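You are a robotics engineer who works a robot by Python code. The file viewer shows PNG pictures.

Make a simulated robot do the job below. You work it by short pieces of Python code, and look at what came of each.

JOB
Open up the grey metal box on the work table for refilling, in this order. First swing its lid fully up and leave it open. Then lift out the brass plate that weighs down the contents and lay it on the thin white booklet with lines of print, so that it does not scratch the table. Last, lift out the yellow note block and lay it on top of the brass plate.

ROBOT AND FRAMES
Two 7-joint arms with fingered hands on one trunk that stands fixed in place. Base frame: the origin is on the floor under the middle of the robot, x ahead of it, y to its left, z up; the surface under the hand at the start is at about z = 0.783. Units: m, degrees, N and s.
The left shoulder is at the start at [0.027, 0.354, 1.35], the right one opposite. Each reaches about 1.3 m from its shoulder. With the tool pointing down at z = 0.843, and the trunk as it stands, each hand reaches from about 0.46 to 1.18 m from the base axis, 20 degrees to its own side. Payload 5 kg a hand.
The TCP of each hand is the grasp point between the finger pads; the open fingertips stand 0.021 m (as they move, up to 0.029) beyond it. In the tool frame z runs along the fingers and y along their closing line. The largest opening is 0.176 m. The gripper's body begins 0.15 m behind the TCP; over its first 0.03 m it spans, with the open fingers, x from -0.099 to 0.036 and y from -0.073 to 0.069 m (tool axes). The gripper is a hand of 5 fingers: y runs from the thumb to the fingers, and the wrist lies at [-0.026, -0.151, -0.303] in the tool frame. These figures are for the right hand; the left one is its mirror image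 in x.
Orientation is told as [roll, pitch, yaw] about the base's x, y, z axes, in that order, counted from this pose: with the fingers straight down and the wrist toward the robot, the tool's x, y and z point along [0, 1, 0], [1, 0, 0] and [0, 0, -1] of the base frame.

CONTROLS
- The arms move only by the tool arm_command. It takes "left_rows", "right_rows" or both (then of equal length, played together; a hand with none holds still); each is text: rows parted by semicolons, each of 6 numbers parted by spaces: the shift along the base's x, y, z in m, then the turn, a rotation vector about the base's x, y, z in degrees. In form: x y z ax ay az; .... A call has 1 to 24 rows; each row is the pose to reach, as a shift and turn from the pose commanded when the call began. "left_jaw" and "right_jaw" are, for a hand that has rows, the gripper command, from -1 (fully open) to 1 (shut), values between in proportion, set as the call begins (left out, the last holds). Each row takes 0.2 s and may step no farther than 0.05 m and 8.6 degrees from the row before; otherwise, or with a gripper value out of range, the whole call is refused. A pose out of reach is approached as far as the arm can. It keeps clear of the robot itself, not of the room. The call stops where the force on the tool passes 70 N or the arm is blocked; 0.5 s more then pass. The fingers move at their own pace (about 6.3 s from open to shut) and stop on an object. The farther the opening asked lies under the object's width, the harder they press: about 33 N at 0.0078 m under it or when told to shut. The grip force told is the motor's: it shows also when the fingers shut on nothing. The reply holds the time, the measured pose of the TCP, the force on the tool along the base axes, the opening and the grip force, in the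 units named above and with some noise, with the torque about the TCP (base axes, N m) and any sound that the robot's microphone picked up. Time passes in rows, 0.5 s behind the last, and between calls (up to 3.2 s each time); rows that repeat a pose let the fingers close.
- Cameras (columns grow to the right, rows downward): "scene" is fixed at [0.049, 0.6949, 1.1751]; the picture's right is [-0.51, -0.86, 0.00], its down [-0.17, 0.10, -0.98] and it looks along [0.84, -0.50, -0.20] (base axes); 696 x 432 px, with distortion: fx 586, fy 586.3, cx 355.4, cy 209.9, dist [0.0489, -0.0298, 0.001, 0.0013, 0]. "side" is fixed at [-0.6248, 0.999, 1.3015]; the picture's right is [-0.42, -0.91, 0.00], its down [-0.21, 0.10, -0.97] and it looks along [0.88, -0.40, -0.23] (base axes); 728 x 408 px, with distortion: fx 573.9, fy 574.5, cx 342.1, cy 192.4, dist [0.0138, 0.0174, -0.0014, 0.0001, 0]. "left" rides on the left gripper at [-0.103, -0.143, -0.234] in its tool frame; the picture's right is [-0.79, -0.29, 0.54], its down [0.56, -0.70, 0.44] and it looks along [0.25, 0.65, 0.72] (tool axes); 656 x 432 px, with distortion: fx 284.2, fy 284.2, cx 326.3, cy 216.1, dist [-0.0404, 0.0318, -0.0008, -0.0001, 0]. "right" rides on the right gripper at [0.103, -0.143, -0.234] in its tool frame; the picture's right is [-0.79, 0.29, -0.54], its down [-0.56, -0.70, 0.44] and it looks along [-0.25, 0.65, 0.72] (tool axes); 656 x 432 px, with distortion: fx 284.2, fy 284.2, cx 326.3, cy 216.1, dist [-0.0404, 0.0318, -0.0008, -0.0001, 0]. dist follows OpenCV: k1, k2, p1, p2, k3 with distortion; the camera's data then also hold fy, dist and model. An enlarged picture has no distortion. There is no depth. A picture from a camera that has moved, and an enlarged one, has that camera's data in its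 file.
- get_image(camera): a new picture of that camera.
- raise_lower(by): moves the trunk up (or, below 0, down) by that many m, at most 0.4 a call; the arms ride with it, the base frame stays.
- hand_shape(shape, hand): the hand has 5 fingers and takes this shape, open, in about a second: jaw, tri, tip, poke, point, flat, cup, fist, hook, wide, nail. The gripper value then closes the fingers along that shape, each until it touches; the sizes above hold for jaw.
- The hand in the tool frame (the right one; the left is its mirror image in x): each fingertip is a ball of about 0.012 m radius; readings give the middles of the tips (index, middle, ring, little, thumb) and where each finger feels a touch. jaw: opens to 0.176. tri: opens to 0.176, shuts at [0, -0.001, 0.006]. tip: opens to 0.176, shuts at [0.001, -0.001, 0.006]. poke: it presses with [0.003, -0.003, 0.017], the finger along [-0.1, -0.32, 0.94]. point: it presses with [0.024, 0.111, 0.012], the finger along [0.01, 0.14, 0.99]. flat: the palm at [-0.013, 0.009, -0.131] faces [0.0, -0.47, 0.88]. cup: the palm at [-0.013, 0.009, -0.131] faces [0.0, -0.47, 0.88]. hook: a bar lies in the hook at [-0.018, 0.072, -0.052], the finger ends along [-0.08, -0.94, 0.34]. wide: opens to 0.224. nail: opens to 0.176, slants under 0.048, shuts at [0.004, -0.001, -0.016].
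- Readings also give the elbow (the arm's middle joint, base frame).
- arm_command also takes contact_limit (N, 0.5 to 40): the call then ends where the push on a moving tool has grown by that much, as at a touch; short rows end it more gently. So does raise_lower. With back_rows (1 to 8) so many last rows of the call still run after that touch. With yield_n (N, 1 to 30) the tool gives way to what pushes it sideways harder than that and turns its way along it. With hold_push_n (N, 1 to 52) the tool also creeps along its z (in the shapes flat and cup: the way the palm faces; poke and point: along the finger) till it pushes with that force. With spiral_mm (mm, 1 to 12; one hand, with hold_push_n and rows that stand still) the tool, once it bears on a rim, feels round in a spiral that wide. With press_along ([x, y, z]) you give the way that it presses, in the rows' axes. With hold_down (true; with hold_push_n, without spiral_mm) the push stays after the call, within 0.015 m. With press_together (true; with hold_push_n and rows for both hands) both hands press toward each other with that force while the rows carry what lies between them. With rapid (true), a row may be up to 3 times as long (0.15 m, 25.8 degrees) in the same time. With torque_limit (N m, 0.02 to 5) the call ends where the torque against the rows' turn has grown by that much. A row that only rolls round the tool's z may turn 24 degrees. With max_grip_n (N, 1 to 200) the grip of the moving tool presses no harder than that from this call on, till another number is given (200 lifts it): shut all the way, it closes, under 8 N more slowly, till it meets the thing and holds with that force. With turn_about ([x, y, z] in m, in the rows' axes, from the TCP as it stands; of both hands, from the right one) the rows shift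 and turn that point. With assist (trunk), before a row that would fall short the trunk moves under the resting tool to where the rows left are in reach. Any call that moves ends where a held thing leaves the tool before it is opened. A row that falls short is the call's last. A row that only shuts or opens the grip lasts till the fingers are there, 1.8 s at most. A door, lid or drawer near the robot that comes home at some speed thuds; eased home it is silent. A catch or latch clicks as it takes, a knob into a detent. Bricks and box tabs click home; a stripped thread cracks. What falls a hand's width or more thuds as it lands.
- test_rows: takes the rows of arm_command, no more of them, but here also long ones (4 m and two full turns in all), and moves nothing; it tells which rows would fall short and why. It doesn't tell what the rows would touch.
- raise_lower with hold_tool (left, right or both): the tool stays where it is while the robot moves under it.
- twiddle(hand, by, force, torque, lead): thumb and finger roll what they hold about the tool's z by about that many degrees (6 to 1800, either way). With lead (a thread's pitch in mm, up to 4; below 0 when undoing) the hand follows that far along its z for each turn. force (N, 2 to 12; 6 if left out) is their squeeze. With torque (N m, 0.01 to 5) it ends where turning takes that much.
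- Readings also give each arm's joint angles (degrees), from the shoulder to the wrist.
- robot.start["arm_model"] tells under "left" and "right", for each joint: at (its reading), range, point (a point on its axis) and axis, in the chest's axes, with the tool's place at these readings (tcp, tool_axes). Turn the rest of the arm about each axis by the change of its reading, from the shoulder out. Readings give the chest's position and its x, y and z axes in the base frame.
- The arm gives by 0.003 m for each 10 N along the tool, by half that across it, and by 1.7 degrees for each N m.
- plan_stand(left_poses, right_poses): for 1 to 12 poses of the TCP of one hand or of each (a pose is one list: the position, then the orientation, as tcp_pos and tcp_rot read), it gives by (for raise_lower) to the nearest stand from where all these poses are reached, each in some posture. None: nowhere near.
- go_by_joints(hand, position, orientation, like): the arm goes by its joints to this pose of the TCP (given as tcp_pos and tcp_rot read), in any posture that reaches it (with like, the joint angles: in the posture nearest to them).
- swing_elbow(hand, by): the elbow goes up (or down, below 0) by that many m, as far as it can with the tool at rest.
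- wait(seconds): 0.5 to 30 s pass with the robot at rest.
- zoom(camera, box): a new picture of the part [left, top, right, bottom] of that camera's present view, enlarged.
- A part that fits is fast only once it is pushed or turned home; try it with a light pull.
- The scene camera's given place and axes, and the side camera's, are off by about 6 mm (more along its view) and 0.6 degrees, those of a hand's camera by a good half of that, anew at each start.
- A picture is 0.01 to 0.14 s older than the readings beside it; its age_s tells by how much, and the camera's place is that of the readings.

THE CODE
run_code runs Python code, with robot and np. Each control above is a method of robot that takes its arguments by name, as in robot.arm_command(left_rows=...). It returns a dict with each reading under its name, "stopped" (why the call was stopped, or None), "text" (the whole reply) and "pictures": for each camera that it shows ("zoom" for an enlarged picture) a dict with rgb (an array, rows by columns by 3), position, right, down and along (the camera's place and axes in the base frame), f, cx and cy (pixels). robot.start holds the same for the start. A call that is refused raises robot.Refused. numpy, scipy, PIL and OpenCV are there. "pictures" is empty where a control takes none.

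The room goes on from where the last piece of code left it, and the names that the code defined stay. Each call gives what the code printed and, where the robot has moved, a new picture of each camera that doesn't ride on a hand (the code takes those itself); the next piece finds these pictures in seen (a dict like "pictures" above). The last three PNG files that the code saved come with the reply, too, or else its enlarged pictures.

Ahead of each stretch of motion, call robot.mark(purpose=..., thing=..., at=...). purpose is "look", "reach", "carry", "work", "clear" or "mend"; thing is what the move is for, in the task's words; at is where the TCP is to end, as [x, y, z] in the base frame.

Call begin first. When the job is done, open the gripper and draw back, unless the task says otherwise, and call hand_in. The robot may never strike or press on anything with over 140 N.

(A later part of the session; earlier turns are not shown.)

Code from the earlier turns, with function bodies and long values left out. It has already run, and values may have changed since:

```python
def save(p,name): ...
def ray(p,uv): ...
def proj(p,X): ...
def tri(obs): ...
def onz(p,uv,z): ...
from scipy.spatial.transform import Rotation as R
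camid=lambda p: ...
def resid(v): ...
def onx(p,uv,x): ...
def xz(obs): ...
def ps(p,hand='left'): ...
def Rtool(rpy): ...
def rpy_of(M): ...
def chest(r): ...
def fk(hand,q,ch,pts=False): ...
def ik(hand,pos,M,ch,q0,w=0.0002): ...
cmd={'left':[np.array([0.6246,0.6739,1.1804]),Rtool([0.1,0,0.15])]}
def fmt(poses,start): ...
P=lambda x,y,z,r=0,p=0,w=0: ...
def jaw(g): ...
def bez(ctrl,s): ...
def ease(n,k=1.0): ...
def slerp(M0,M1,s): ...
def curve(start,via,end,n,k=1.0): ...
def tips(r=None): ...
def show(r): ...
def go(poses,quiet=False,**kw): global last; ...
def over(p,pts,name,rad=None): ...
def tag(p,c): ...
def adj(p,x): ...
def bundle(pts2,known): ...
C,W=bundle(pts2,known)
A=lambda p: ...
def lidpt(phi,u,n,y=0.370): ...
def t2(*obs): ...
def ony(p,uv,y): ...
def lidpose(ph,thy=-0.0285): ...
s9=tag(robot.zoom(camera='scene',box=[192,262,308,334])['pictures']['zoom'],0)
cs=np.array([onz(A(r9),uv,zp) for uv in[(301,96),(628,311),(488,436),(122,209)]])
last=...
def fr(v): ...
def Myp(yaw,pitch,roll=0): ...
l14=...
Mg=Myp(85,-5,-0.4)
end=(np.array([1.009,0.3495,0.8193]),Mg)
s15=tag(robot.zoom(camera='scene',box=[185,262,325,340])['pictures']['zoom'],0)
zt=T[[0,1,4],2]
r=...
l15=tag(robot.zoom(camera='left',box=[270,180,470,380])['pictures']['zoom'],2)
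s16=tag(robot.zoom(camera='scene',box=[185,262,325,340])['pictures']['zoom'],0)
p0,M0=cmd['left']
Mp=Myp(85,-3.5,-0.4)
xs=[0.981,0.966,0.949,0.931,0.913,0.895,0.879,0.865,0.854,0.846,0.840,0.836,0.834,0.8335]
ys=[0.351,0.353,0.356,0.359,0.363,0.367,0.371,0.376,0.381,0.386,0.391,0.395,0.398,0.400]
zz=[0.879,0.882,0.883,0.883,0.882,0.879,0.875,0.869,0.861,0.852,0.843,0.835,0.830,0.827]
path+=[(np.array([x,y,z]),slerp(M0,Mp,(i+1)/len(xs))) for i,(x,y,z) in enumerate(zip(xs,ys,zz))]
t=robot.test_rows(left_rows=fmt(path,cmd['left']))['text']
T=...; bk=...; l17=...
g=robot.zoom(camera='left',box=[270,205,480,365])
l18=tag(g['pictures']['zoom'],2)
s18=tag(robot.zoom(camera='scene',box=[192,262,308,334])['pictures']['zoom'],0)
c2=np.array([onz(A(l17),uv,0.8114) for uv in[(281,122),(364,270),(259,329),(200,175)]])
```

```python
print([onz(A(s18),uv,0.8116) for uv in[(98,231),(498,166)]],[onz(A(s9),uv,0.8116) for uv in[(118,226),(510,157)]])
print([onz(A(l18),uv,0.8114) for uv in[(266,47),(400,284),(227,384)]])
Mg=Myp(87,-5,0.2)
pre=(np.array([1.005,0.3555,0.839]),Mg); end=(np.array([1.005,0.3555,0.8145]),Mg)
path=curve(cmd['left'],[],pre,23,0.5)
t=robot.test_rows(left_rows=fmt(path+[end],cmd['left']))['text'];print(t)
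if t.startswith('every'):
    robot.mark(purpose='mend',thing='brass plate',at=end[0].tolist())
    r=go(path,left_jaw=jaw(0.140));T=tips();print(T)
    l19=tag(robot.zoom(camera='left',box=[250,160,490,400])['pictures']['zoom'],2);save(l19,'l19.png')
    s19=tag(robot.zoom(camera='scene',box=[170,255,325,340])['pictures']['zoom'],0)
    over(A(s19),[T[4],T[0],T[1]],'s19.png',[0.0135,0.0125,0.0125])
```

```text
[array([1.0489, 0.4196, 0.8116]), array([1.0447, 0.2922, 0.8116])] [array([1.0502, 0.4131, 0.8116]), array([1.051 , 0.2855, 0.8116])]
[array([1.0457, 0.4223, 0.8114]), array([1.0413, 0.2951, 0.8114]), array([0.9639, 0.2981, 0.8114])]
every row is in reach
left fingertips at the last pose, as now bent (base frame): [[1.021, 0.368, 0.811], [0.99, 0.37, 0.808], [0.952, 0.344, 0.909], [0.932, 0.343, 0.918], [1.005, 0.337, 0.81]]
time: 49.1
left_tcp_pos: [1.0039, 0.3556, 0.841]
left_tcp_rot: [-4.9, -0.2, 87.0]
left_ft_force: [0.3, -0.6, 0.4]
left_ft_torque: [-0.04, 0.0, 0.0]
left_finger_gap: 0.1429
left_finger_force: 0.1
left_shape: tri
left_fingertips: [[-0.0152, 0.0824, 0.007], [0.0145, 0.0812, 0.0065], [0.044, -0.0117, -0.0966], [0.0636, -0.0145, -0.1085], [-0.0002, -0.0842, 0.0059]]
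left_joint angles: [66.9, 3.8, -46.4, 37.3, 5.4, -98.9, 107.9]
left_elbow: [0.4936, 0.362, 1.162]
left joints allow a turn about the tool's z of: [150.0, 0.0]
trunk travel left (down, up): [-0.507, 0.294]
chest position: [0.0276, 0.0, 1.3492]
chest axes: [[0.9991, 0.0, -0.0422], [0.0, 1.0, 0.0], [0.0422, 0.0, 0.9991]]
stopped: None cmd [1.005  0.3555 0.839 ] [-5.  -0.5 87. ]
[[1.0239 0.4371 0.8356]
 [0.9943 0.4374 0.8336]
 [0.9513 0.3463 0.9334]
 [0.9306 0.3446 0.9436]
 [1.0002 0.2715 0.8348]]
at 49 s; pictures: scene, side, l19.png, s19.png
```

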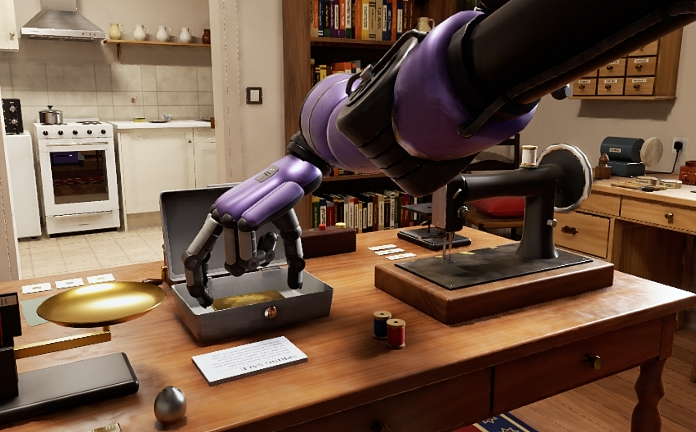

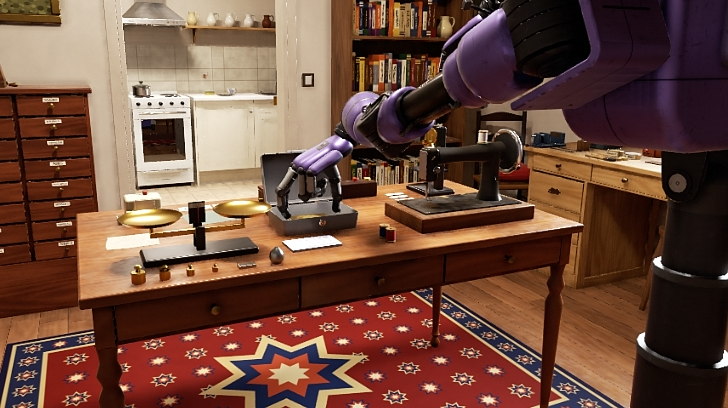

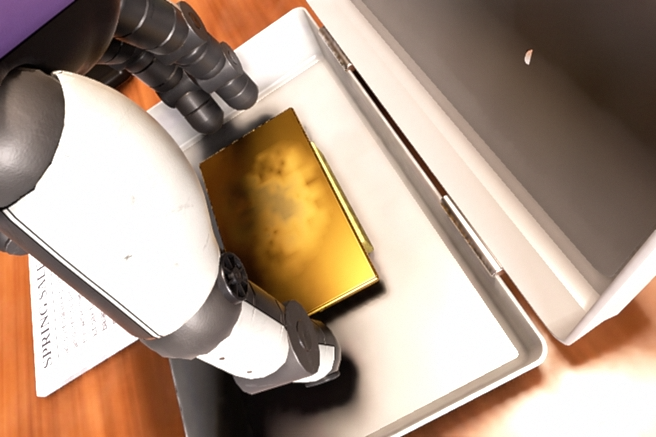

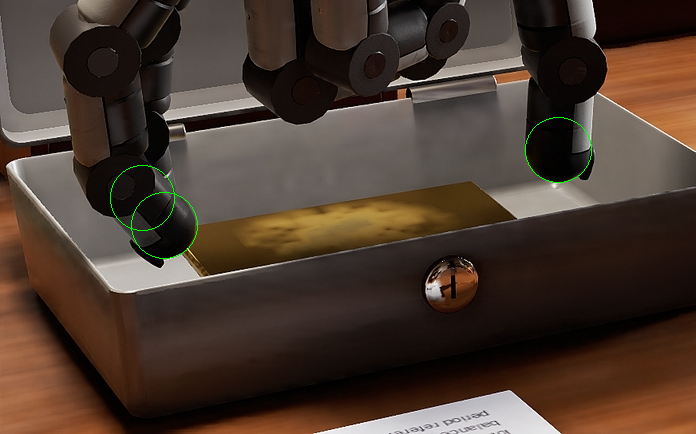

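```python
def touches(r):
    if 'left_touch' not in r: return None
    return [None if t is None or isinstance(t,str) else (np.array(r['left_tcp_pos'])+Rtool(r['left_tcp_rot'])@np.array(t)).round(4).tolist() for t in r['left_touch']]
end=(np.array([1.0055,0.3563,0.8135]),Mg)
r=go(curve(cmd['left'],[],end,7,0.8),contact_limit=4.0,quiet=True);print(r['left_tcp_pos'],r['left_tcp_rot'],r['left_ft_force'],touches(r));T=tips();print(T)
zt=T[[0,1,4],2]
if not r['stopped'] and zt.max()<0.8108 and zt.min()>0.8050:
    r=go([tuple(cmd['left'])],left_jaw=1.0,max_grip_n=22);T=tips();print(T,touches(r))
l20=tag(robot.zoom(camera='left',box=[270,180,470,380])['pictures']['zoom'],2);save(l20,'l20.png')
s20=tag(robot.zoom(camera='scene',box=[170,255,325,340])['pictures']['zoom'],0);save(s20,'s20.png')
```

```text
stopped: None cmd [1.0055 0.3563 0.8135] [-5.  -0.5 87. ]
[1.0075, 0.3561, 0.8157] [-4.9, -0.9, 87.2] [-0.1, 0.5, -0.4] None
[[1.0273 0.4377 0.8113]
 [0.9976 0.438  0.8093]
 [0.9548 0.3455 0.908 ]
 [0.9342 0.3436 0.9181]
 [1.0041 0.2721 0.8085]]
at 51 s; pictures: scene, side, l20.png, s20.png
```

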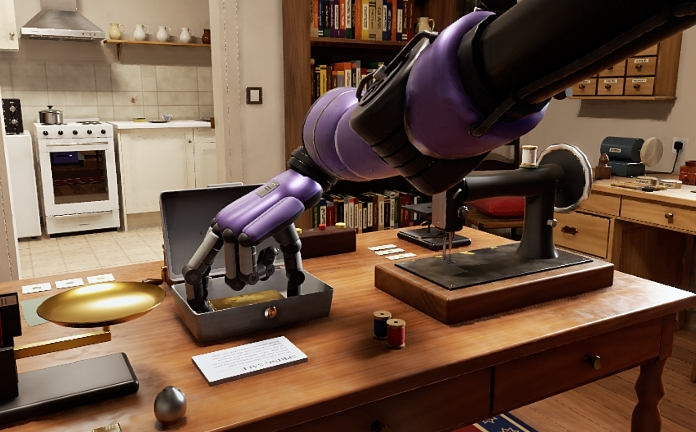

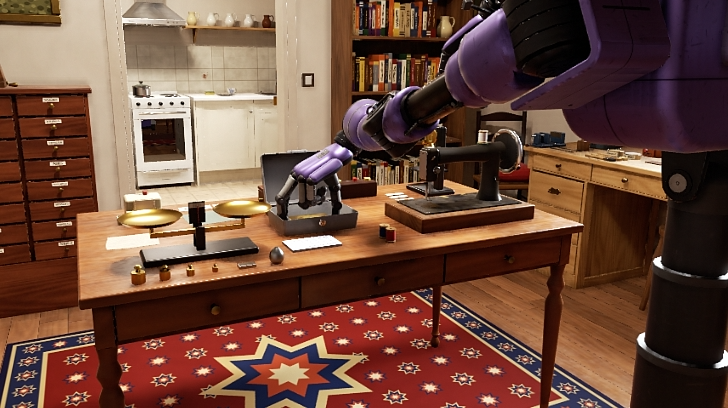

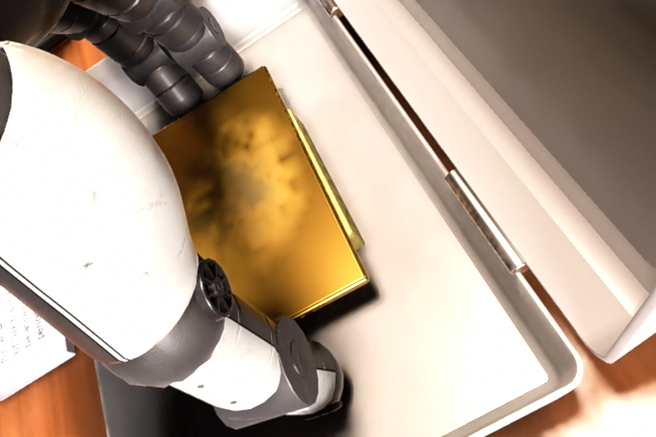

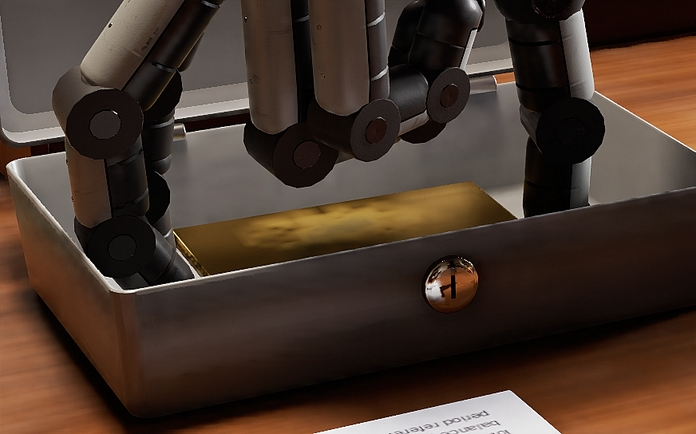

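```python
p0,M0=cmd['left'];e=(p0+[-0.0015,0.0005,-0.0018],Myp(87,-5,-0.1))
r=go([e]*6,left_jaw=1.0,max_grip_n=22);T=tips();print(T,touches(r))
l21=tag(robot.zoom(camera='left',box=[270,180,470,380])['pictures']['zoom'],2);save(l21,'l21.png')
s21=tag(robot.zoom(camera='scene',box=[170,255,325,340])['pictures']['zoom'],0);save(s21,'s21.png')
```

```text
time: 53.3
left_tcp_pos: [1.004, 0.3552, 0.8135]
left_tcp_rot: [-5.0, -0.3, 87.0]
left_ft_force: [-0.4, -0.7, -4.2]
left_mean force: [0.02, 0.04, -0.42]
left_ft_torque: [0.02, 0.04, -0.01]
left_finger_gap: 0.1243
left_finger_force: 22.7
left_shape: tri
left_fingertips: [[-0.0148, 0.0722, 0.0075], [0.016, 0.0712, 0.0067], [0.0441, -0.0095, -0.1142], [0.0645, -0.0096, -0.123], [-0.0002, -0.0783, 0.0056]]
left_touch: [[-0.0155, 0.0625, 0.0068], [0.0145, 0.0625, 0.0037], -, -, [-0.0005, -0.0685, 0.0054]]
left_joint angles: [66.4, 2.7, -46.4, 34.0, 4.7, -96.1, 108.6]
left_elbow: [0.4912, 0.3524, 1.1612]
left joints allow a turn about the tool's z of: [150.0, 0.0]
trunk travel left (down, up): [-0.507, 0.294]
chest position: [0.0278, 0.0001, 1.3492]
chest axes: [[0.9991, 0.0, -0.0424], [0.0, 1.0, -0.0001], [0.0424, 0.0001, 0.9991]]
stopped: None cmd [1.004  0.3568 0.8117] [-5.  -0.2 87. ]
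[[1.0232 0.4265 0.8077]
 [0.9924 0.4271 0.8058]
 [0.9497 0.348  0.9234]
 [0.9286 0.3489 0.9304]
 [1.0006 0.277  0.8075]] [[1.0233, 0.4168, 0.8084], [0.9932, 0.4184, 0.8089], None, None, [1.0014, 0.2868, 0.8078]]
at 53 s; pictures: scene, side, l21.png, s21.png
```

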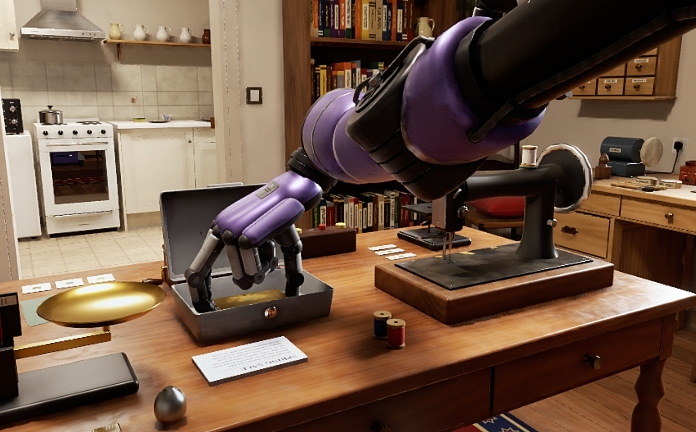

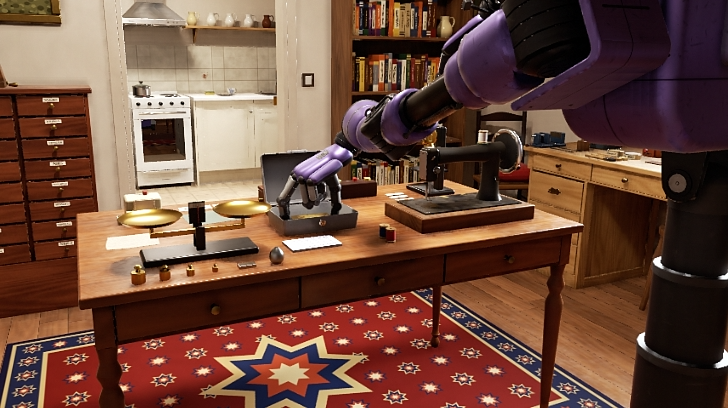

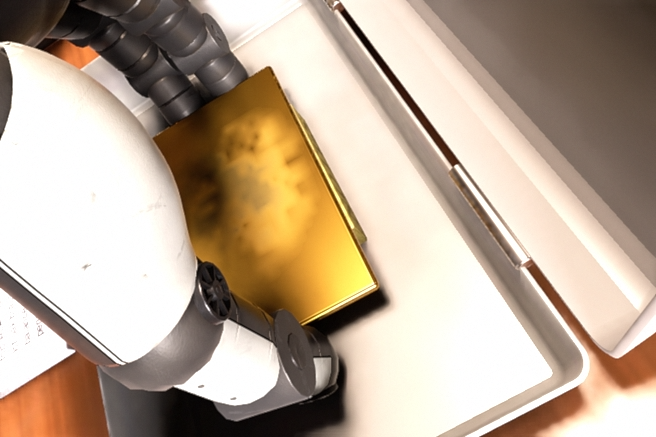

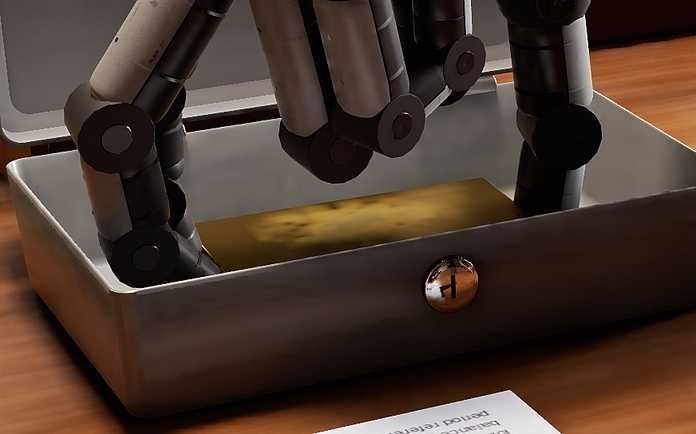

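```python
p0,M0=cmd['left']
path=[(p0+np.array([dx,0,dz]),M0) for dx,dz in[(0,0.0015),(0,0.005),(0,0.010),(0,0.017),(0,0.025),(-0.001,0.034),(-0.002,0.042),(-0.004,0.049),(-0.006,0.054),(-0.008,0.056)]]
robot.mark(purpose='carry',thing='brass plate',at=[0.8335,0.424,0.812])
r=go(path);T=tips();print(T,touches(r))
l22=tag(robot.zoom(camera='left',box=[270,180,470,380])['pictures']['zoom'],2);save(l22,'l22.png')
s22=tag(robot.zoom(camera='scene',box=[160,225,345,340])['pictures']['zoom'],0);save(s22,'s22.png')
```

```text
time: 55.9
left_tcp_pos: [0.9965, 0.3567, 0.8707]
left_tcp_rot: [-5.1, -0.3, 86.9]
left_ft_force: [0.1, -0.6, -5.0]
left_ft_torque: [0.02, 0.02, -0.04]
left_finger_gap: 0.1242
left_finger_force: 22.3
left_shape: tri
left_fingertips: [[-0.0148, 0.0722, 0.0075], [0.016, 0.0712, 0.0067], [0.0437, -0.0078, -0.1146], [0.0645, -0.0096, -0.123], [-0.0002, -0.0783, 0.0056]]
left_touch: [[-0.0153, 0.0636, 0.0069], [0.0142, 0.0617, 0.0046], -, -, [0.0006, -0.0682, 0.0051]]
left_joint angles: [66.1, 5.7, -45.1, 43.8, 4.7, -103.7, 107.0]
left_elbow: [0.487, 0.3763, 1.16]
left joints allow a turn about the tool's z of: [160.0, -10.0]
trunk travel left (down, up): [-0.507, 0.294]
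chest position: [0.0278, 0.0001, 1.3492]
chest axes: [[0.9991, 0.0, -0.0424], [0.0, 1.0, -0.0001], [0.0424, 0.0001, 0.9991]]
stopped: None cmd [0.996  0.3568 0.8677] [-5.  -0.2 87. ]
[[1.0158 0.428  0.8649]
 [0.985  0.4287 0.863 ]
 [0.9424 0.3512 0.9809]
 [0.9209 0.3506 0.9874]
 [0.993  0.2785 0.8647]] [[1.0158, 0.4194, 0.8655], [0.9861, 0.4191, 0.8652], None, None, [0.9927, 0.2886, 0.8652]]
at 56 s; pictures: scene, side, l22.png, s22.png
```

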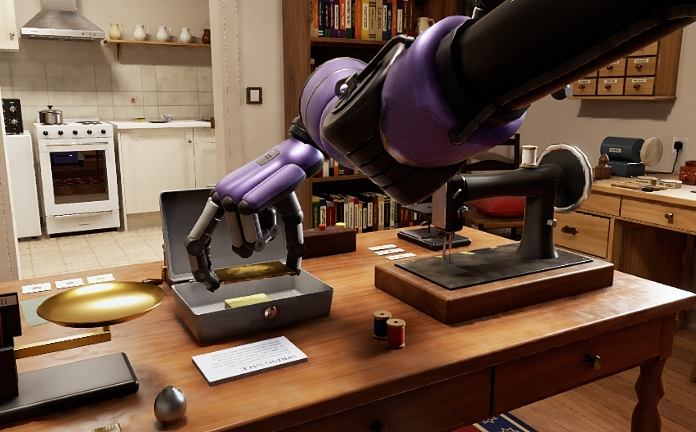

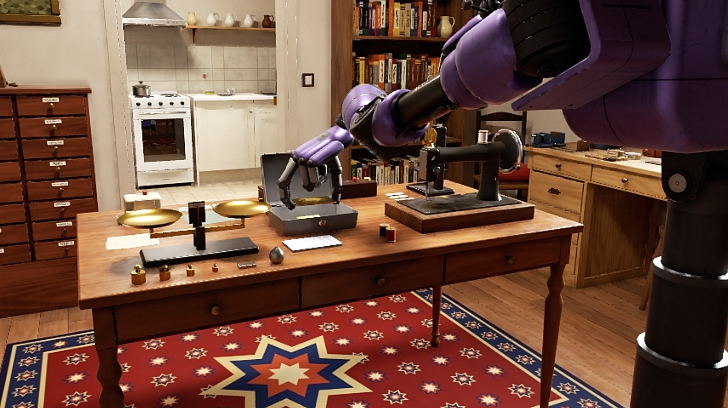

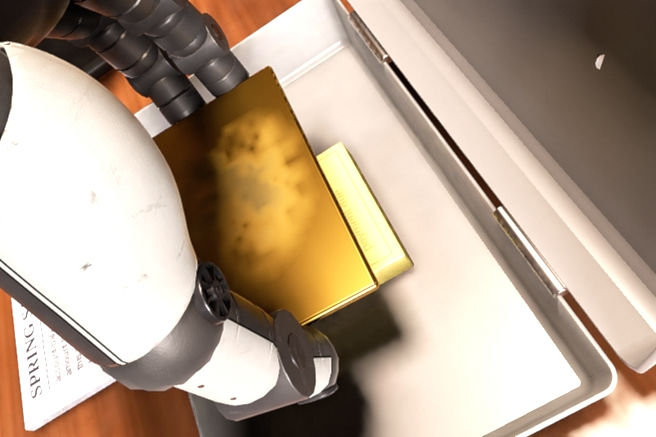

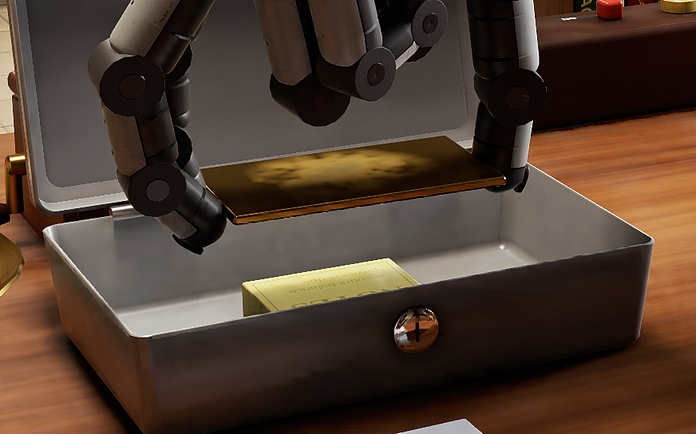

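```python
zt=0.8652+0.0036
cl=[onz(A(l22),uv,zt) for uv in[(270,66),(377,283)]];print(cl,[onz(A(s22),uv,zt) for uv in[(236,216),(505,177),(444,136)]],t2((l22,(377,283)),(s22,(444,136))))
print('block',t2((l22,(341,142)),(s22,(243,282))),t2((l22,(412,262)),(s22,(387,258))))
print('book',onz(A(l22),(26,428),0.791))
d=cl[0]-cl[1];yawp=np.degrees(np.arctan2(-d[0],d[1]));cen=(cl[0]+cl[1])/2-0.039*np.array([np.cos(np.radians(yawp)),np.sin(np.radians(yawp)),0]);print(yawp,cen,cen-np.array(last['left_tcp_pos']))
p0,M0=cmd['left'];Mp=R.from_euler('z',-yawp+0.5,degrees=True).as_matrix()@M0
end=(np.array([0.8325,0.410,0.828]),Mp)
path=[(bez([p0,[0.92,0.362,0.880],[0.835,0.372,0.885],[0.8325,0.395,0.838],end[0]],s),slerp(M0,Mp,s)) for s in ease(18,0.9)]
print(np.round([p for p,_ in path],3))
if abs(yawp)<6:
    r=go(path);T=tips();print(T,touches(r))
    l23=tag(robot.zoom(camera='left',box=[250,160,490,400])['pictures']['zoom'],2)
    over(A(l23),bk,'l23.png')
    s23=tag(robot.zoom(camera='scene',box=[110,230,380,400])['pictures']['zoom'],0);save(s23,'s23.png')
    r23=tag(robot.zoom(camera='right',box=[0,70,235,235])['pictures']['zoom'],3)
    over(A(r23),bk,'r23.png')
```

```text
[array([1.0394, 0.418 , 0.8688]), array([1.0347, 0.2912, 0.8688])] [array([0.9663, 0.4166, 0.8688]), array([0.9602, 0.2893, 0.8688]), array([1.0386, 0.287 , 0.8688])] (array([1.0346, 0.2897, 0.8704]), [1.0, 1.0])
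block (array([1.0461, 0.391 , 0.8089]), [0.9, 0.9]) (array([1.0465, 0.3148, 0.807 ]), [1.2, 1.2])
book [0.788  0.3501 0.791 ]
-2.122767655871533 [0.99807676 0.35604459 0.8688    ] [ 0.00157676 -0.00065541 -0.0019    ]
[[0.992 0.357 0.868]
 [0.983 0.358 0.87 ]
 [0.97  0.359 0.871]
 [0.955 0.36  0.873]
 [0.936 0.362 0.875]
 [0.917 0.365 0.875]
 [0.898 0.368 0.874]
 [0.881 0.372 0.872]
 [0.866 0.377 0.867]
 [0.853 0.382 0.862]
 [0.845 0.387 0.855]
 [0.839 0.392 0.848]
 [0.835 0.397 0.842]
 [0.834 0.401 0.837]
 [0.833 0.405 0.833]
 [0.833 0.407 0.83 ]
 [0.833 0.409 0.829]
 [0.832 0.41  0.828]]
time: 60.2
left_tcp_pos: [0.8326, 0.409, 0.8291]
left_tcp_rot: [-5.3, -0.3, 89.5]
left_ft_force: [-0.5, -0.3, -3.4]
left_ft_torque: [0.02, -0.04, 0.01]
left_finger_gap: 0.1249
left_finger_force: 22.2
left_shape: tri
left_fingertips: [[-0.0148, 0.0722, 0.0075], [0.016, 0.0712, 0.0067], [0.0437, -0.0078, -0.1146], [0.0645, -0.0096, -0.123], [-0.0009, -0.0789, 0.0064]]
left_touch: [[-0.0163, 0.062, 0.0074], [0.0151, 0.0622, 0.0036], -, -, [-0.0008, -0.0682, 0.0046]]
left_joint angles: [61.2, 29.8, -67.2, 82.8, 31.7, -114.7, 130.8]
left_elbow: [0.4257, 0.573, 1.1338]
left joints allow a turn about the tool's z of: [280.0, -50.0]
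trunk travel left (down, up): [-0.507, 0.294]
chest position: [0.0276, 0.0001, 1.3492]
chest axes: [[0.9991, 0.0, -0.0423], [0.0, 1.0, -0.0001], [0.0423, 0.0001, 0.9991]]
stopped: None cmd [0.8325 0.41   0.828 ] [-5.  -0.2 89.6]
[[0.8487 0.4811 0.8234]
 [0.8179 0.4804 0.8213]
 [0.7784 0.4011 0.9391]
 [0.7569 0.3995 0.9456]
 [0.8334 0.3301 0.8224]] [[0.8501, 0.4709, 0.8236], [0.8184, 0.4714, 0.8244], None, None, [0.8332, 0.3408, 0.8242]]
at 60 s; pictures: scene, side, l23.png, s23.png, r23.png
```

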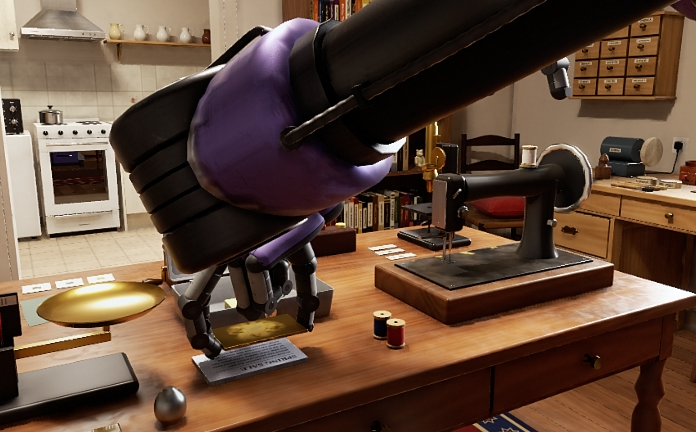

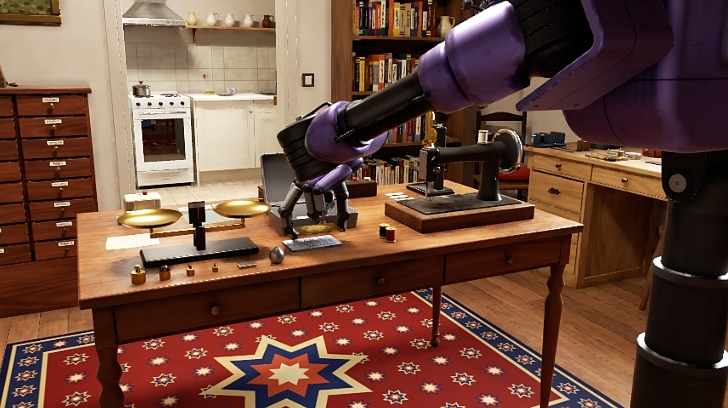

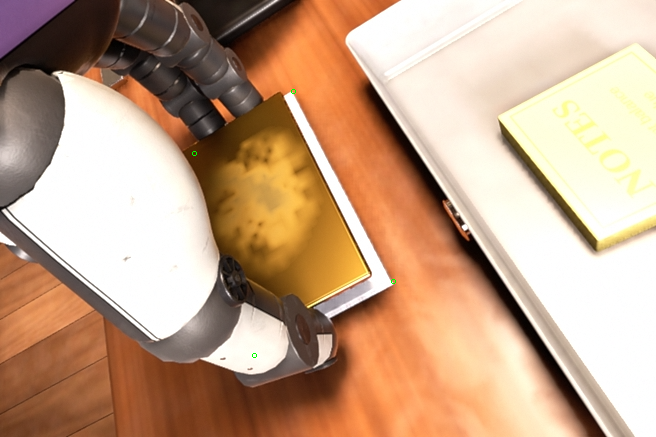

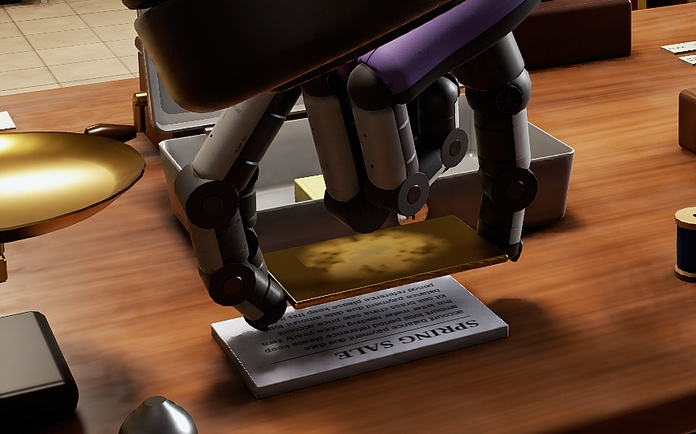

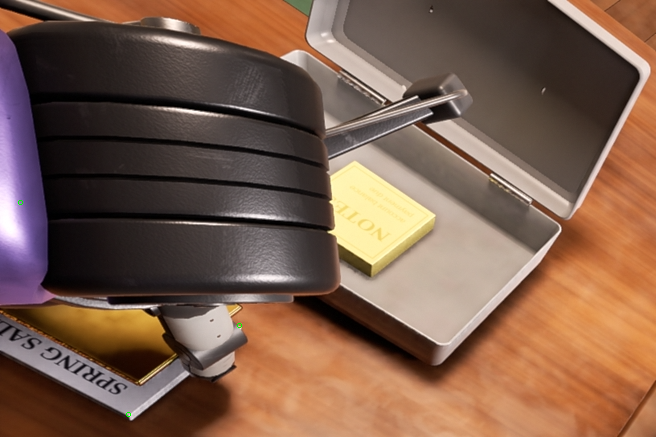

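```python
print('FR',t2((s23,(508,256)),(r23,(137,382))),'BR',t2((s23,(452,215)),(l23,(371,274)),(r23,(243,306))))
for zt in(0.8265,0.8276):
    print(zt,'L',[onz(A(l23),uv,zt) for uv in[(281,92),(371,274)]],'S',[onz(A(s23),uv,zt) for uv in[(296,302),(508,256),(452,215)]],'R',onz(A(r23),(137,382),zt))
print('book L',[onz(A(l23),uv,0.791) for uv in[(292,92),(393,283)]],'S',[onz(A(s23),uv,0.791) for uv in[(211,324),(257,388),(508,326)]],'R',onz(A(r23),(131,417),0.791))
print('block',t2((l23,(597,241)),(r23,(372,265))),t2((l23,(637,43)),(r23,(354,161)),(s23,(295,179))))
print([onz(A(l23),uv,0.8076) for uv in[(498,116),(597,241),(637,43)]],[onz(A(r23),uv,0.8076) for uv in[(372,265),(435,216),(354,161)]],onx(A(l23),(597,252),0.973),onx(A(r23),(371,277),0.973))
print('mid PIP outer',onx(A(s23),(185,205),0.812),'idx PIP outer',onx(A(s23),(175,188),0.843))
```

```text
FR (array([0.7974, 0.3418, 0.8301]), [0.4, 0.4]) BR (array([0.8757, 0.3421, 0.8291]), [0.6, 1.1, 1.5])
0.8265 L [array([0.8738, 0.4717, 0.8265]), array([0.8745, 0.3439, 0.8265])] S [array([0.8046, 0.4668, 0.8265]), array([0.8045, 0.338 , 0.8265]), array([0.882 , 0.34  , 0.8265])] R [0.7987 0.3437 0.8265]
0.8276 L [array([0.874 , 0.4707, 0.8276]), array([0.8746, 0.3435, 0.8276])] S [array([0.8022, 0.4675, 0.8276]), array([0.8021, 0.3391, 0.8276]), array([0.8794, 0.3412, 0.8276])] R [0.7984 0.3432 0.8276]
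book L [array([0.8754, 0.4967, 0.791 ]), array([0.8775, 0.3467, 0.791 ])] S [array([0.877, 0.496, 0.791]), array([0.7865, 0.4956, 0.791 ]), array([0.7876, 0.3467, 0.791 ])] R [0.7881 0.3439 0.791 ]
block (array([0.9684, 0.3163, 0.8089]), [1.6, 1.6]) (array([1.0453, 0.3898, 0.8081]), [1.0, 1.4, 0.7])
[array([0.9706, 0.3931, 0.8076]), array([0.9681, 0.3181, 0.8076]), array([1.0452, 0.391 , 0.8076])] [array([0.9696, 0.3153, 0.8076]), array([1.0436, 0.3134, 0.8076]), array([1.0454, 0.3885, 0.8076])] [0.973  0.3227 0.7674] [0.973  0.3174 0.7838]
mid PIP outer [0.812  0.5218 0.8907] idx PIP outer [0.843  0.5195 0.8899]
at 60 s; pictures: none, as the robot has not moved
```

```python
p0,M0=cmd['left']
steps=[(0.15,-0.001),(0.38,-0.003),(0.62,-0.0055),(0.84,-0.008),(0.97,-0.0105),(1,-0.0125),(1,-0.014),(1,-0.0152),(1,-0.0164),(1,-0.0176),(1,-0.0188),(1,-0.020),(1,-0.0212),(1,-0.0224)]
path=[(p0+np.array([-0.004*s,0.0142*s,dz]),M0) for s,dz in steps]
robot.mark(purpose='carry',thing='brass plate',at=[0.8285,0.424,0.810])
r=go(path,contact_limit=3.5);T=tips();print(T,touches(r))
l24=tag(robot.zoom(camera='left',box=[250,160,490,400])['pictures']['zoom'],2);save(l24,'l24.png')
s24=tag(robot.zoom(camera='scene',box=[130,270,330,395])['pictures']['zoom'],0);save(s24,'s24.png')
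r24=tag(robot.zoom(camera='right',box=[0,140,135,235])['pictures']['zoom'],3);save(r24,'r24.png')
```

```text
time: 63.1
left_tcp_pos: [0.8281, 0.4247, 0.8143]
left_tcp_rot: [-5.3, -0.4, 89.5]
left_ft_force: [-0.8, -0.5, -3.5]
left_ft_torque: [0.04, 0.02, 0.0]
left_finger_gap: 0.1263
left_finger_force: 21.9
left_shape: tri
left_fingertips: [[-0.0148, 0.0722, 0.0075], [0.016, 0.0712, 0.0067], [0.0437, -0.0078, -0.1146], [0.0645, -0.0096, -0.123], [0.0001, -0.0791, 0.0063]]
left_touch: [[-0.0147, 0.062, 0.0069], [0.0145, 0.0618, 0.0045], -, -, [0.0002, -0.0687, 0.005]]
left_joint angles: [59.9, 31.0, -67.0, 83.0, 31.0, -113.3, 130.5]
left_elbow: [0.4154, 0.5833, 1.1288]
left joints allow a turn about the tool's z of: [120.0, -50.0]
trunk travel left (down, up): [-0.507, 0.294]
chest position: [0.0275, 0.0001, 1.3492]
chest axes: [[0.9991, 0.0, -0.0422], [0.0, 1.0, -0.0001], [0.0422, 0.0001, 0.9991]]
stopped in row 12 (left hand): the force on the tool changed by as much as was asked; the commanded pose now lies on the row's line, as far along as the tool got
stopped: stopped in row 12 (left hand): the force on the tool changed by as much as was asked; the commanded pose now lies on the row's line, as far along as the tool got cmd [0.8281 0.4247 0.8143] [-5.3 -0.4 89.5]
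[[0.8442 0.4968 0.8087]
 [0.8134 0.4961 0.8066]
 [0.7739 0.4166 0.9243]
 [0.7524 0.4149 0.9307]
 [0.8279 0.3456 0.8075]] [[0.8439, 0.4866, 0.8092], [0.8146, 0.4867, 0.8089], None, None, [0.8278, 0.356, 0.8088]]
at 63 s; pictures: scene, side, l24.png, s24.png, r24.png
```

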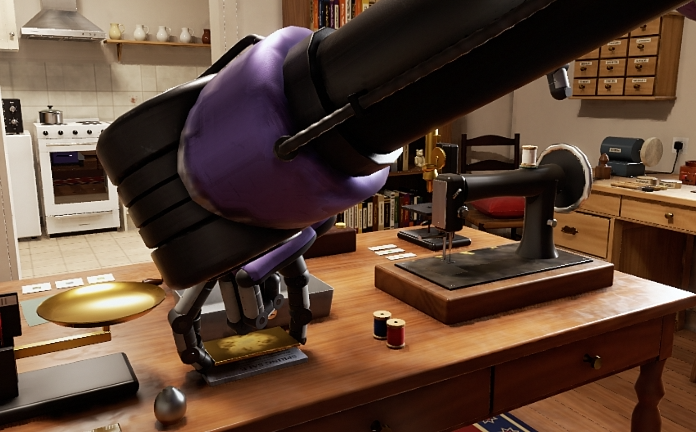

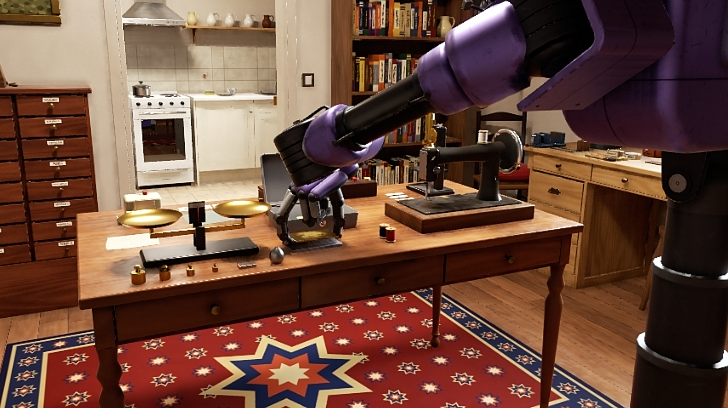

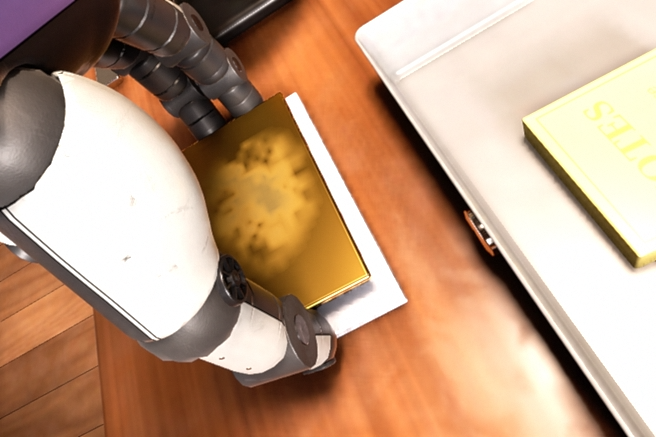

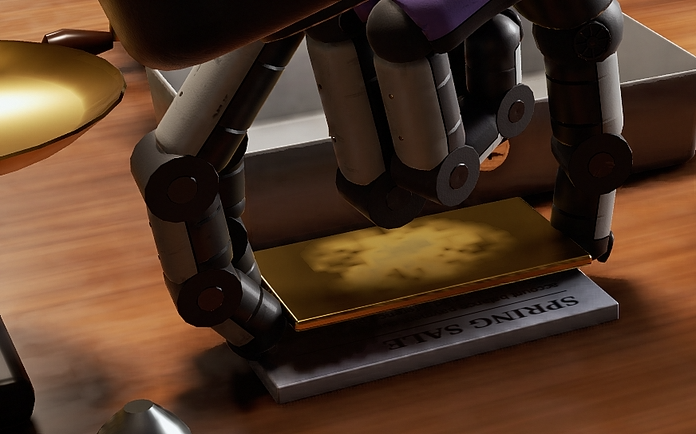

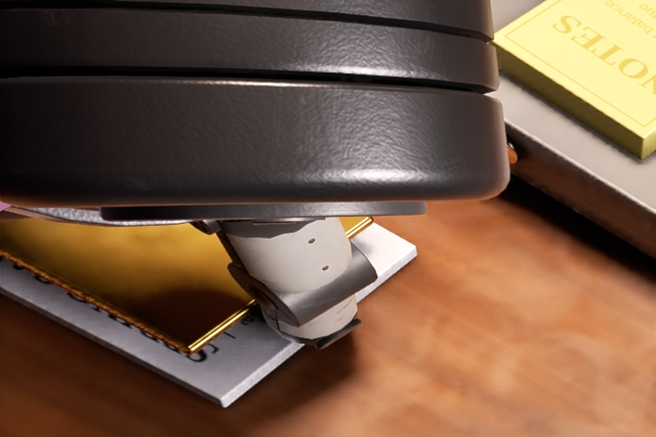

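```python
zt=0.8135
print('L',[onz(A(l24),uv,zt) for uv in[(280,92),(370,274)]],[onz(A(l24),uv,0.791) for uv in[(297,92),(407,300)]])
print('R',onz(A(r24),(190,349),zt),onz(A(r24),(223,401),0.791),t2((s24,(592,257)),(r24,(190,349))),t2((s24,(618,303)),(r24,(223,401))))
p0,M0=cmd['left']
robot.mark(purpose='clear',thing='brass plate',at=(p0+[0,0,-0.002]).round(4).tolist())
r=go([(p0+[0,0,-0.002],M0)]*3,left_jaw=jaw(0.136));T=tips();print(T,touches(r))
l25=tag(robot.zoom(camera='left',box=[250,160,490,400])['pictures']['zoom'],2);save(l25,'l25.png')
s25=tag(robot.zoom(camera='scene',box=[130,270,330,395])['pictures']['zoom'],0);save(s25,'s25.png')
r25=tag(robot.zoom(camera='right',box=[0,110,180,235])['pictures']['zoom'],3);save(r25,'r25.png')
```

```text
L [array([0.8694, 0.4854, 0.8135]), array([0.8703, 0.3588, 0.8135])] [array([0.8763, 0.4968, 0.791 ]), array([0.8775, 0.3474, 0.791 ])]
R [0.7926 0.3566 0.8135] [0.788  0.3447 0.791 ] (array([0.7926, 0.3566, 0.813 ]), [0.2, 0.2]) (array([0.7887, 0.3456, 0.7905]), [0.8, 0.8])
time: 64.1
left_tcp_pos: [0.8289, 0.4242, 0.8133]
left_tcp_rot: [-5.3, -0.3, 89.5]
left_ft_force: [-0.8, 0.3, 1.2]
left_mean force: [-0.07, -0.23, 0.31]
left_ft_torque: [-0.02, -0.01, 0.02]
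left_finger_gap: 0.1363
left_finger_force: 0.0
left_shape: tri
left_fingertips: [[-0.0156, 0.079, 0.0075], [0.0152, 0.0799, 0.0064], [0.0445, -0.0113, -0.1102], [0.0652, -0.0116, -0.118], [-0.0005, -0.0812, 0.0051]]
left_joint angles: [59.8, 31.0, -66.9, 82.9, 30.9, -113.2, 130.5]
left_elbow: [0.4128, 0.5802, 1.1286]
left joints allow a turn about the tool's z of: [120.0, -50.0]
trunk travel left (down, up): [-0.507, 0.294]
chest position: [0.0274, 0.0, 1.3492]
chest axes: [[0.9991, 0.0, -0.0421], [0.0, 1.0, 0.0], [0.0421, 0.0, 0.9991]]
stopped: None cmd [0.8281 0.4247 0.8123] [-5.3 -0.4 89.5]
[[0.8458 0.5031 0.8077]
 [0.8151 0.5043 0.8059]
 [0.7743 0.4128 0.9189]
 [0.753  0.4127 0.9247]
 [0.8292 0.343  0.8078]] None
at 64 s; pictures: scene, side, l25.png, s25.png, r25.png
```

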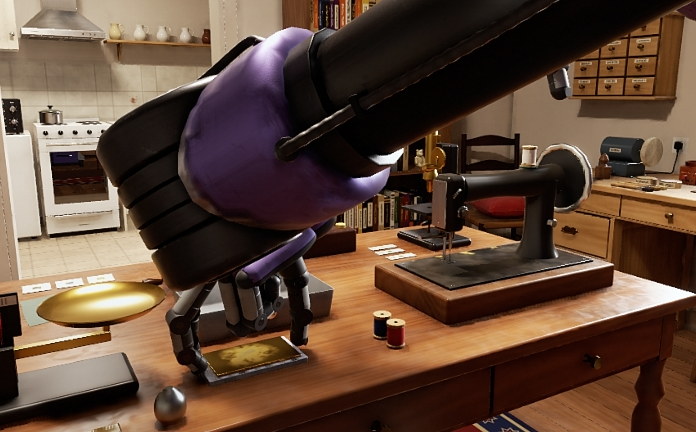

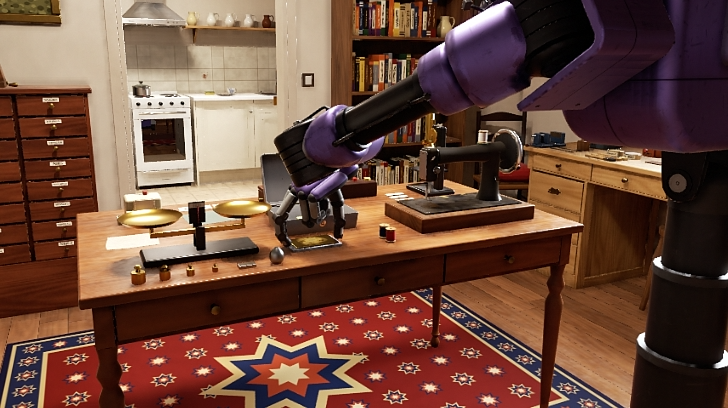

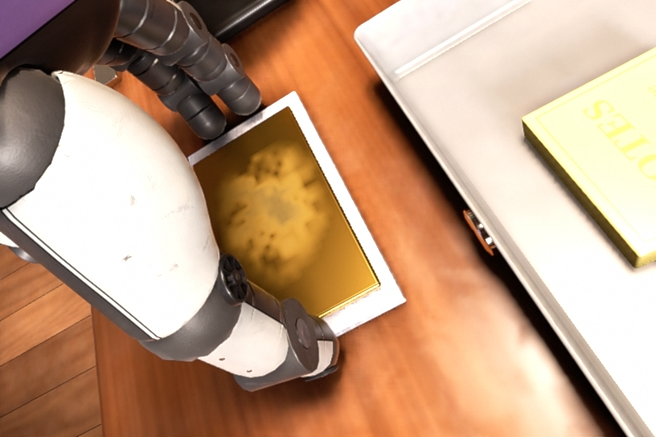

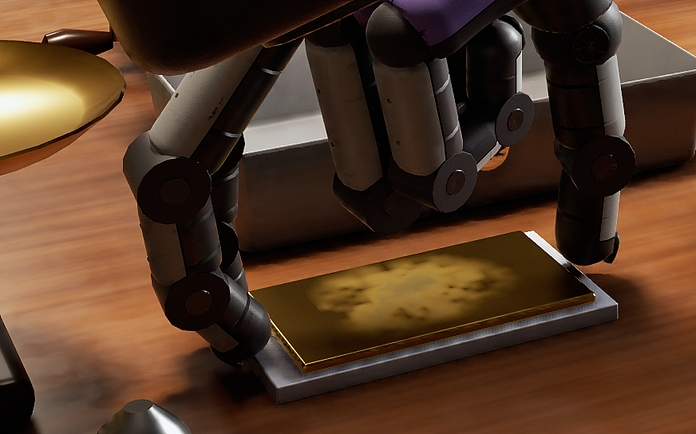

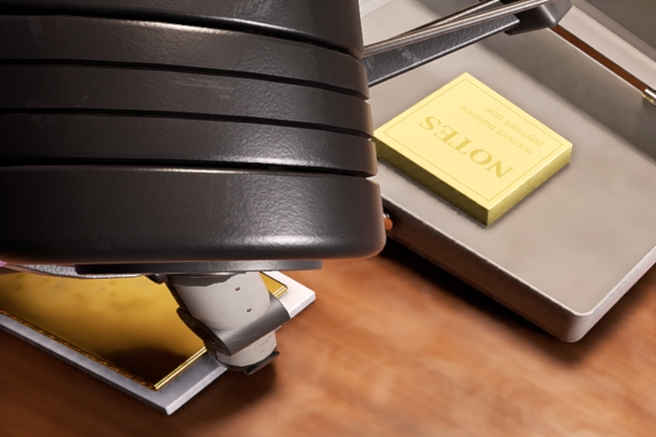

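```python
bc=np.array([onz(A(r25),uv,0.8076) for uv in[(489,208),(572,144),(466,72),(373,132)]]);print(bc,bc.mean(0),ony(A(r25),(487,226),bc[0][1]),onx(A(r25),(487,226),bc[0][0]))
p0,M0=cmd['left'];Mb=Myp(87,-5.5,-0.1)
first=[(p0+np.array(d),M0) for d in[(0,-0.001,0.004),(0,-0.006,0.011),(0.001,-0.015,0.020)]]
pre=np.array([1.0065,0.3555,0.838])
t_=np.arange(1,18)/17;ss=0.55*t_+0.45*np.sin(t_*np.pi/2);ss=np.interp(t_,[0,.1,.75,.88,1],[0,.085,.83,.945,1])
path=first+[(bez([first[-1][0],[0.838,0.375,0.885],[0.92,0.358,0.888],[1.0065,0.3555,0.895],pre],s),slerp(M0,Mb,s)) for s in ss]
print(np.round([p for p,_ in path],3))
t=robot.test_rows(left_rows=fmt(path+[(np.array([1.0065,0.3555,0.806]),Mb)],cmd['left']))['text'];print(t)
if t.startswith('every'):
    robot.mark(purpose='reach',thing='yellow note block',at=[1.0065,0.3555,0.811])
    r=go(path,left_jaw=jaw(0.094));T=tips();print(T)
    l26=tag(robot.zoom(camera='left',box=[250,160,490,400])['pictures']['zoom'],2);over(A(l26),list(bc),'l26.png')
    s26=tag(robot.zoom(camera='scene',box=[160,245,345,390])['pictures']['zoom'],0)
    over(A(s26),list(bc)+[T[4],T[0],T[1]],'s26.png',[0,0,0,0,0.0135,0.0125,0.0125])
```

```text
[[0.9709 0.3158 0.8076]
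 [1.0445 0.3137 0.8076]
 [1.0463 0.3882 0.8076]
 [0.973  0.39   0.8076]] [1.008675 0.351925 0.8076  ] [0.9706 0.3158 0.7876] [0.9709 0.316  0.7871]
[[0.828 0.424 0.816]
 [0.828 0.419 0.823]
 [0.829 0.41  0.832]
 [0.832 0.403 0.842]
 [0.837 0.396 0.851]
 [0.847 0.389 0.861]
 [0.859 0.382 0.868]
 [0.873 0.377 0.874]
 [0.889 0.372 0.878]
 [0.906 0.368 0.881]
 [0.923 0.364 0.883]
 [0.941 0.362 0.882]
 [0.957 0.359 0.881]
 [0.972 0.358 0.877]
 [0.985 0.357 0.872]
 [0.995 0.356 0.865]
 [1.001 0.356 0.858]
 [1.005 0.356 0.849]
 [1.006 0.356 0.844]
 [1.006 0.356 0.838]]
every row is in reach
left fingertips at the last pose, as now bent (base frame): [[1.026, 0.433, 0.8], [0.997, 0.435, 0.798], [0.952, 0.346, 0.911], [0.93, 0.346, 0.917], [1.003, 0.274, 0.8]]
time: 68.6
left_tcp_pos: [1.0056, 0.3564, 0.8384]
left_tcp_rot: [-5.1, 0.1, 87.1]
left_ft_force: [-0.6, 0.0, 1.3]
left_ft_torque: [-0.05, -0.02, -0.05]
left_finger_gap: 0.0936
left_finger_force: 0.2
left_shape: tri
left_fingertips: [[-0.0146, 0.0593, 0.0066], [0.0145, 0.0589, 0.0074], [0.043, -0.0123, -0.0972], [0.0638, -0.0142, -0.1079], [-0.0005, -0.0608, 0.0054]]
left_joint angles: [73.0, 7.3, -68.9, 36.5, 28.4, -96.2, 115.2]
left_elbow: [0.5058, 0.383, 1.2003]
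left joints allow a turn about the tool's z of: [150.0, 0.0]
trunk travel left (down, up): [-0.507, 0.294]
chest position: [0.0274, 0.0001, 1.3493]
chest axes: [[0.9991, 0.0, -0.0421], [0.0, 1.0, -0.0001], [0.0421, 0.0001, 0.9991]]
stopped: None cmd [1.0065 0.3555 0.838 ] [-5.5 -0.2 87. ]
[[1.0237 0.4148 0.833 ]
 [0.9948 0.4159 0.8296]
 [0.9536 0.3469 0.9314]
 [0.9318 0.3461 0.9402]
 [1.0035 0.2956 0.8332]]
at 69 s; pictures: scene, side, l26.png, s26.png
```

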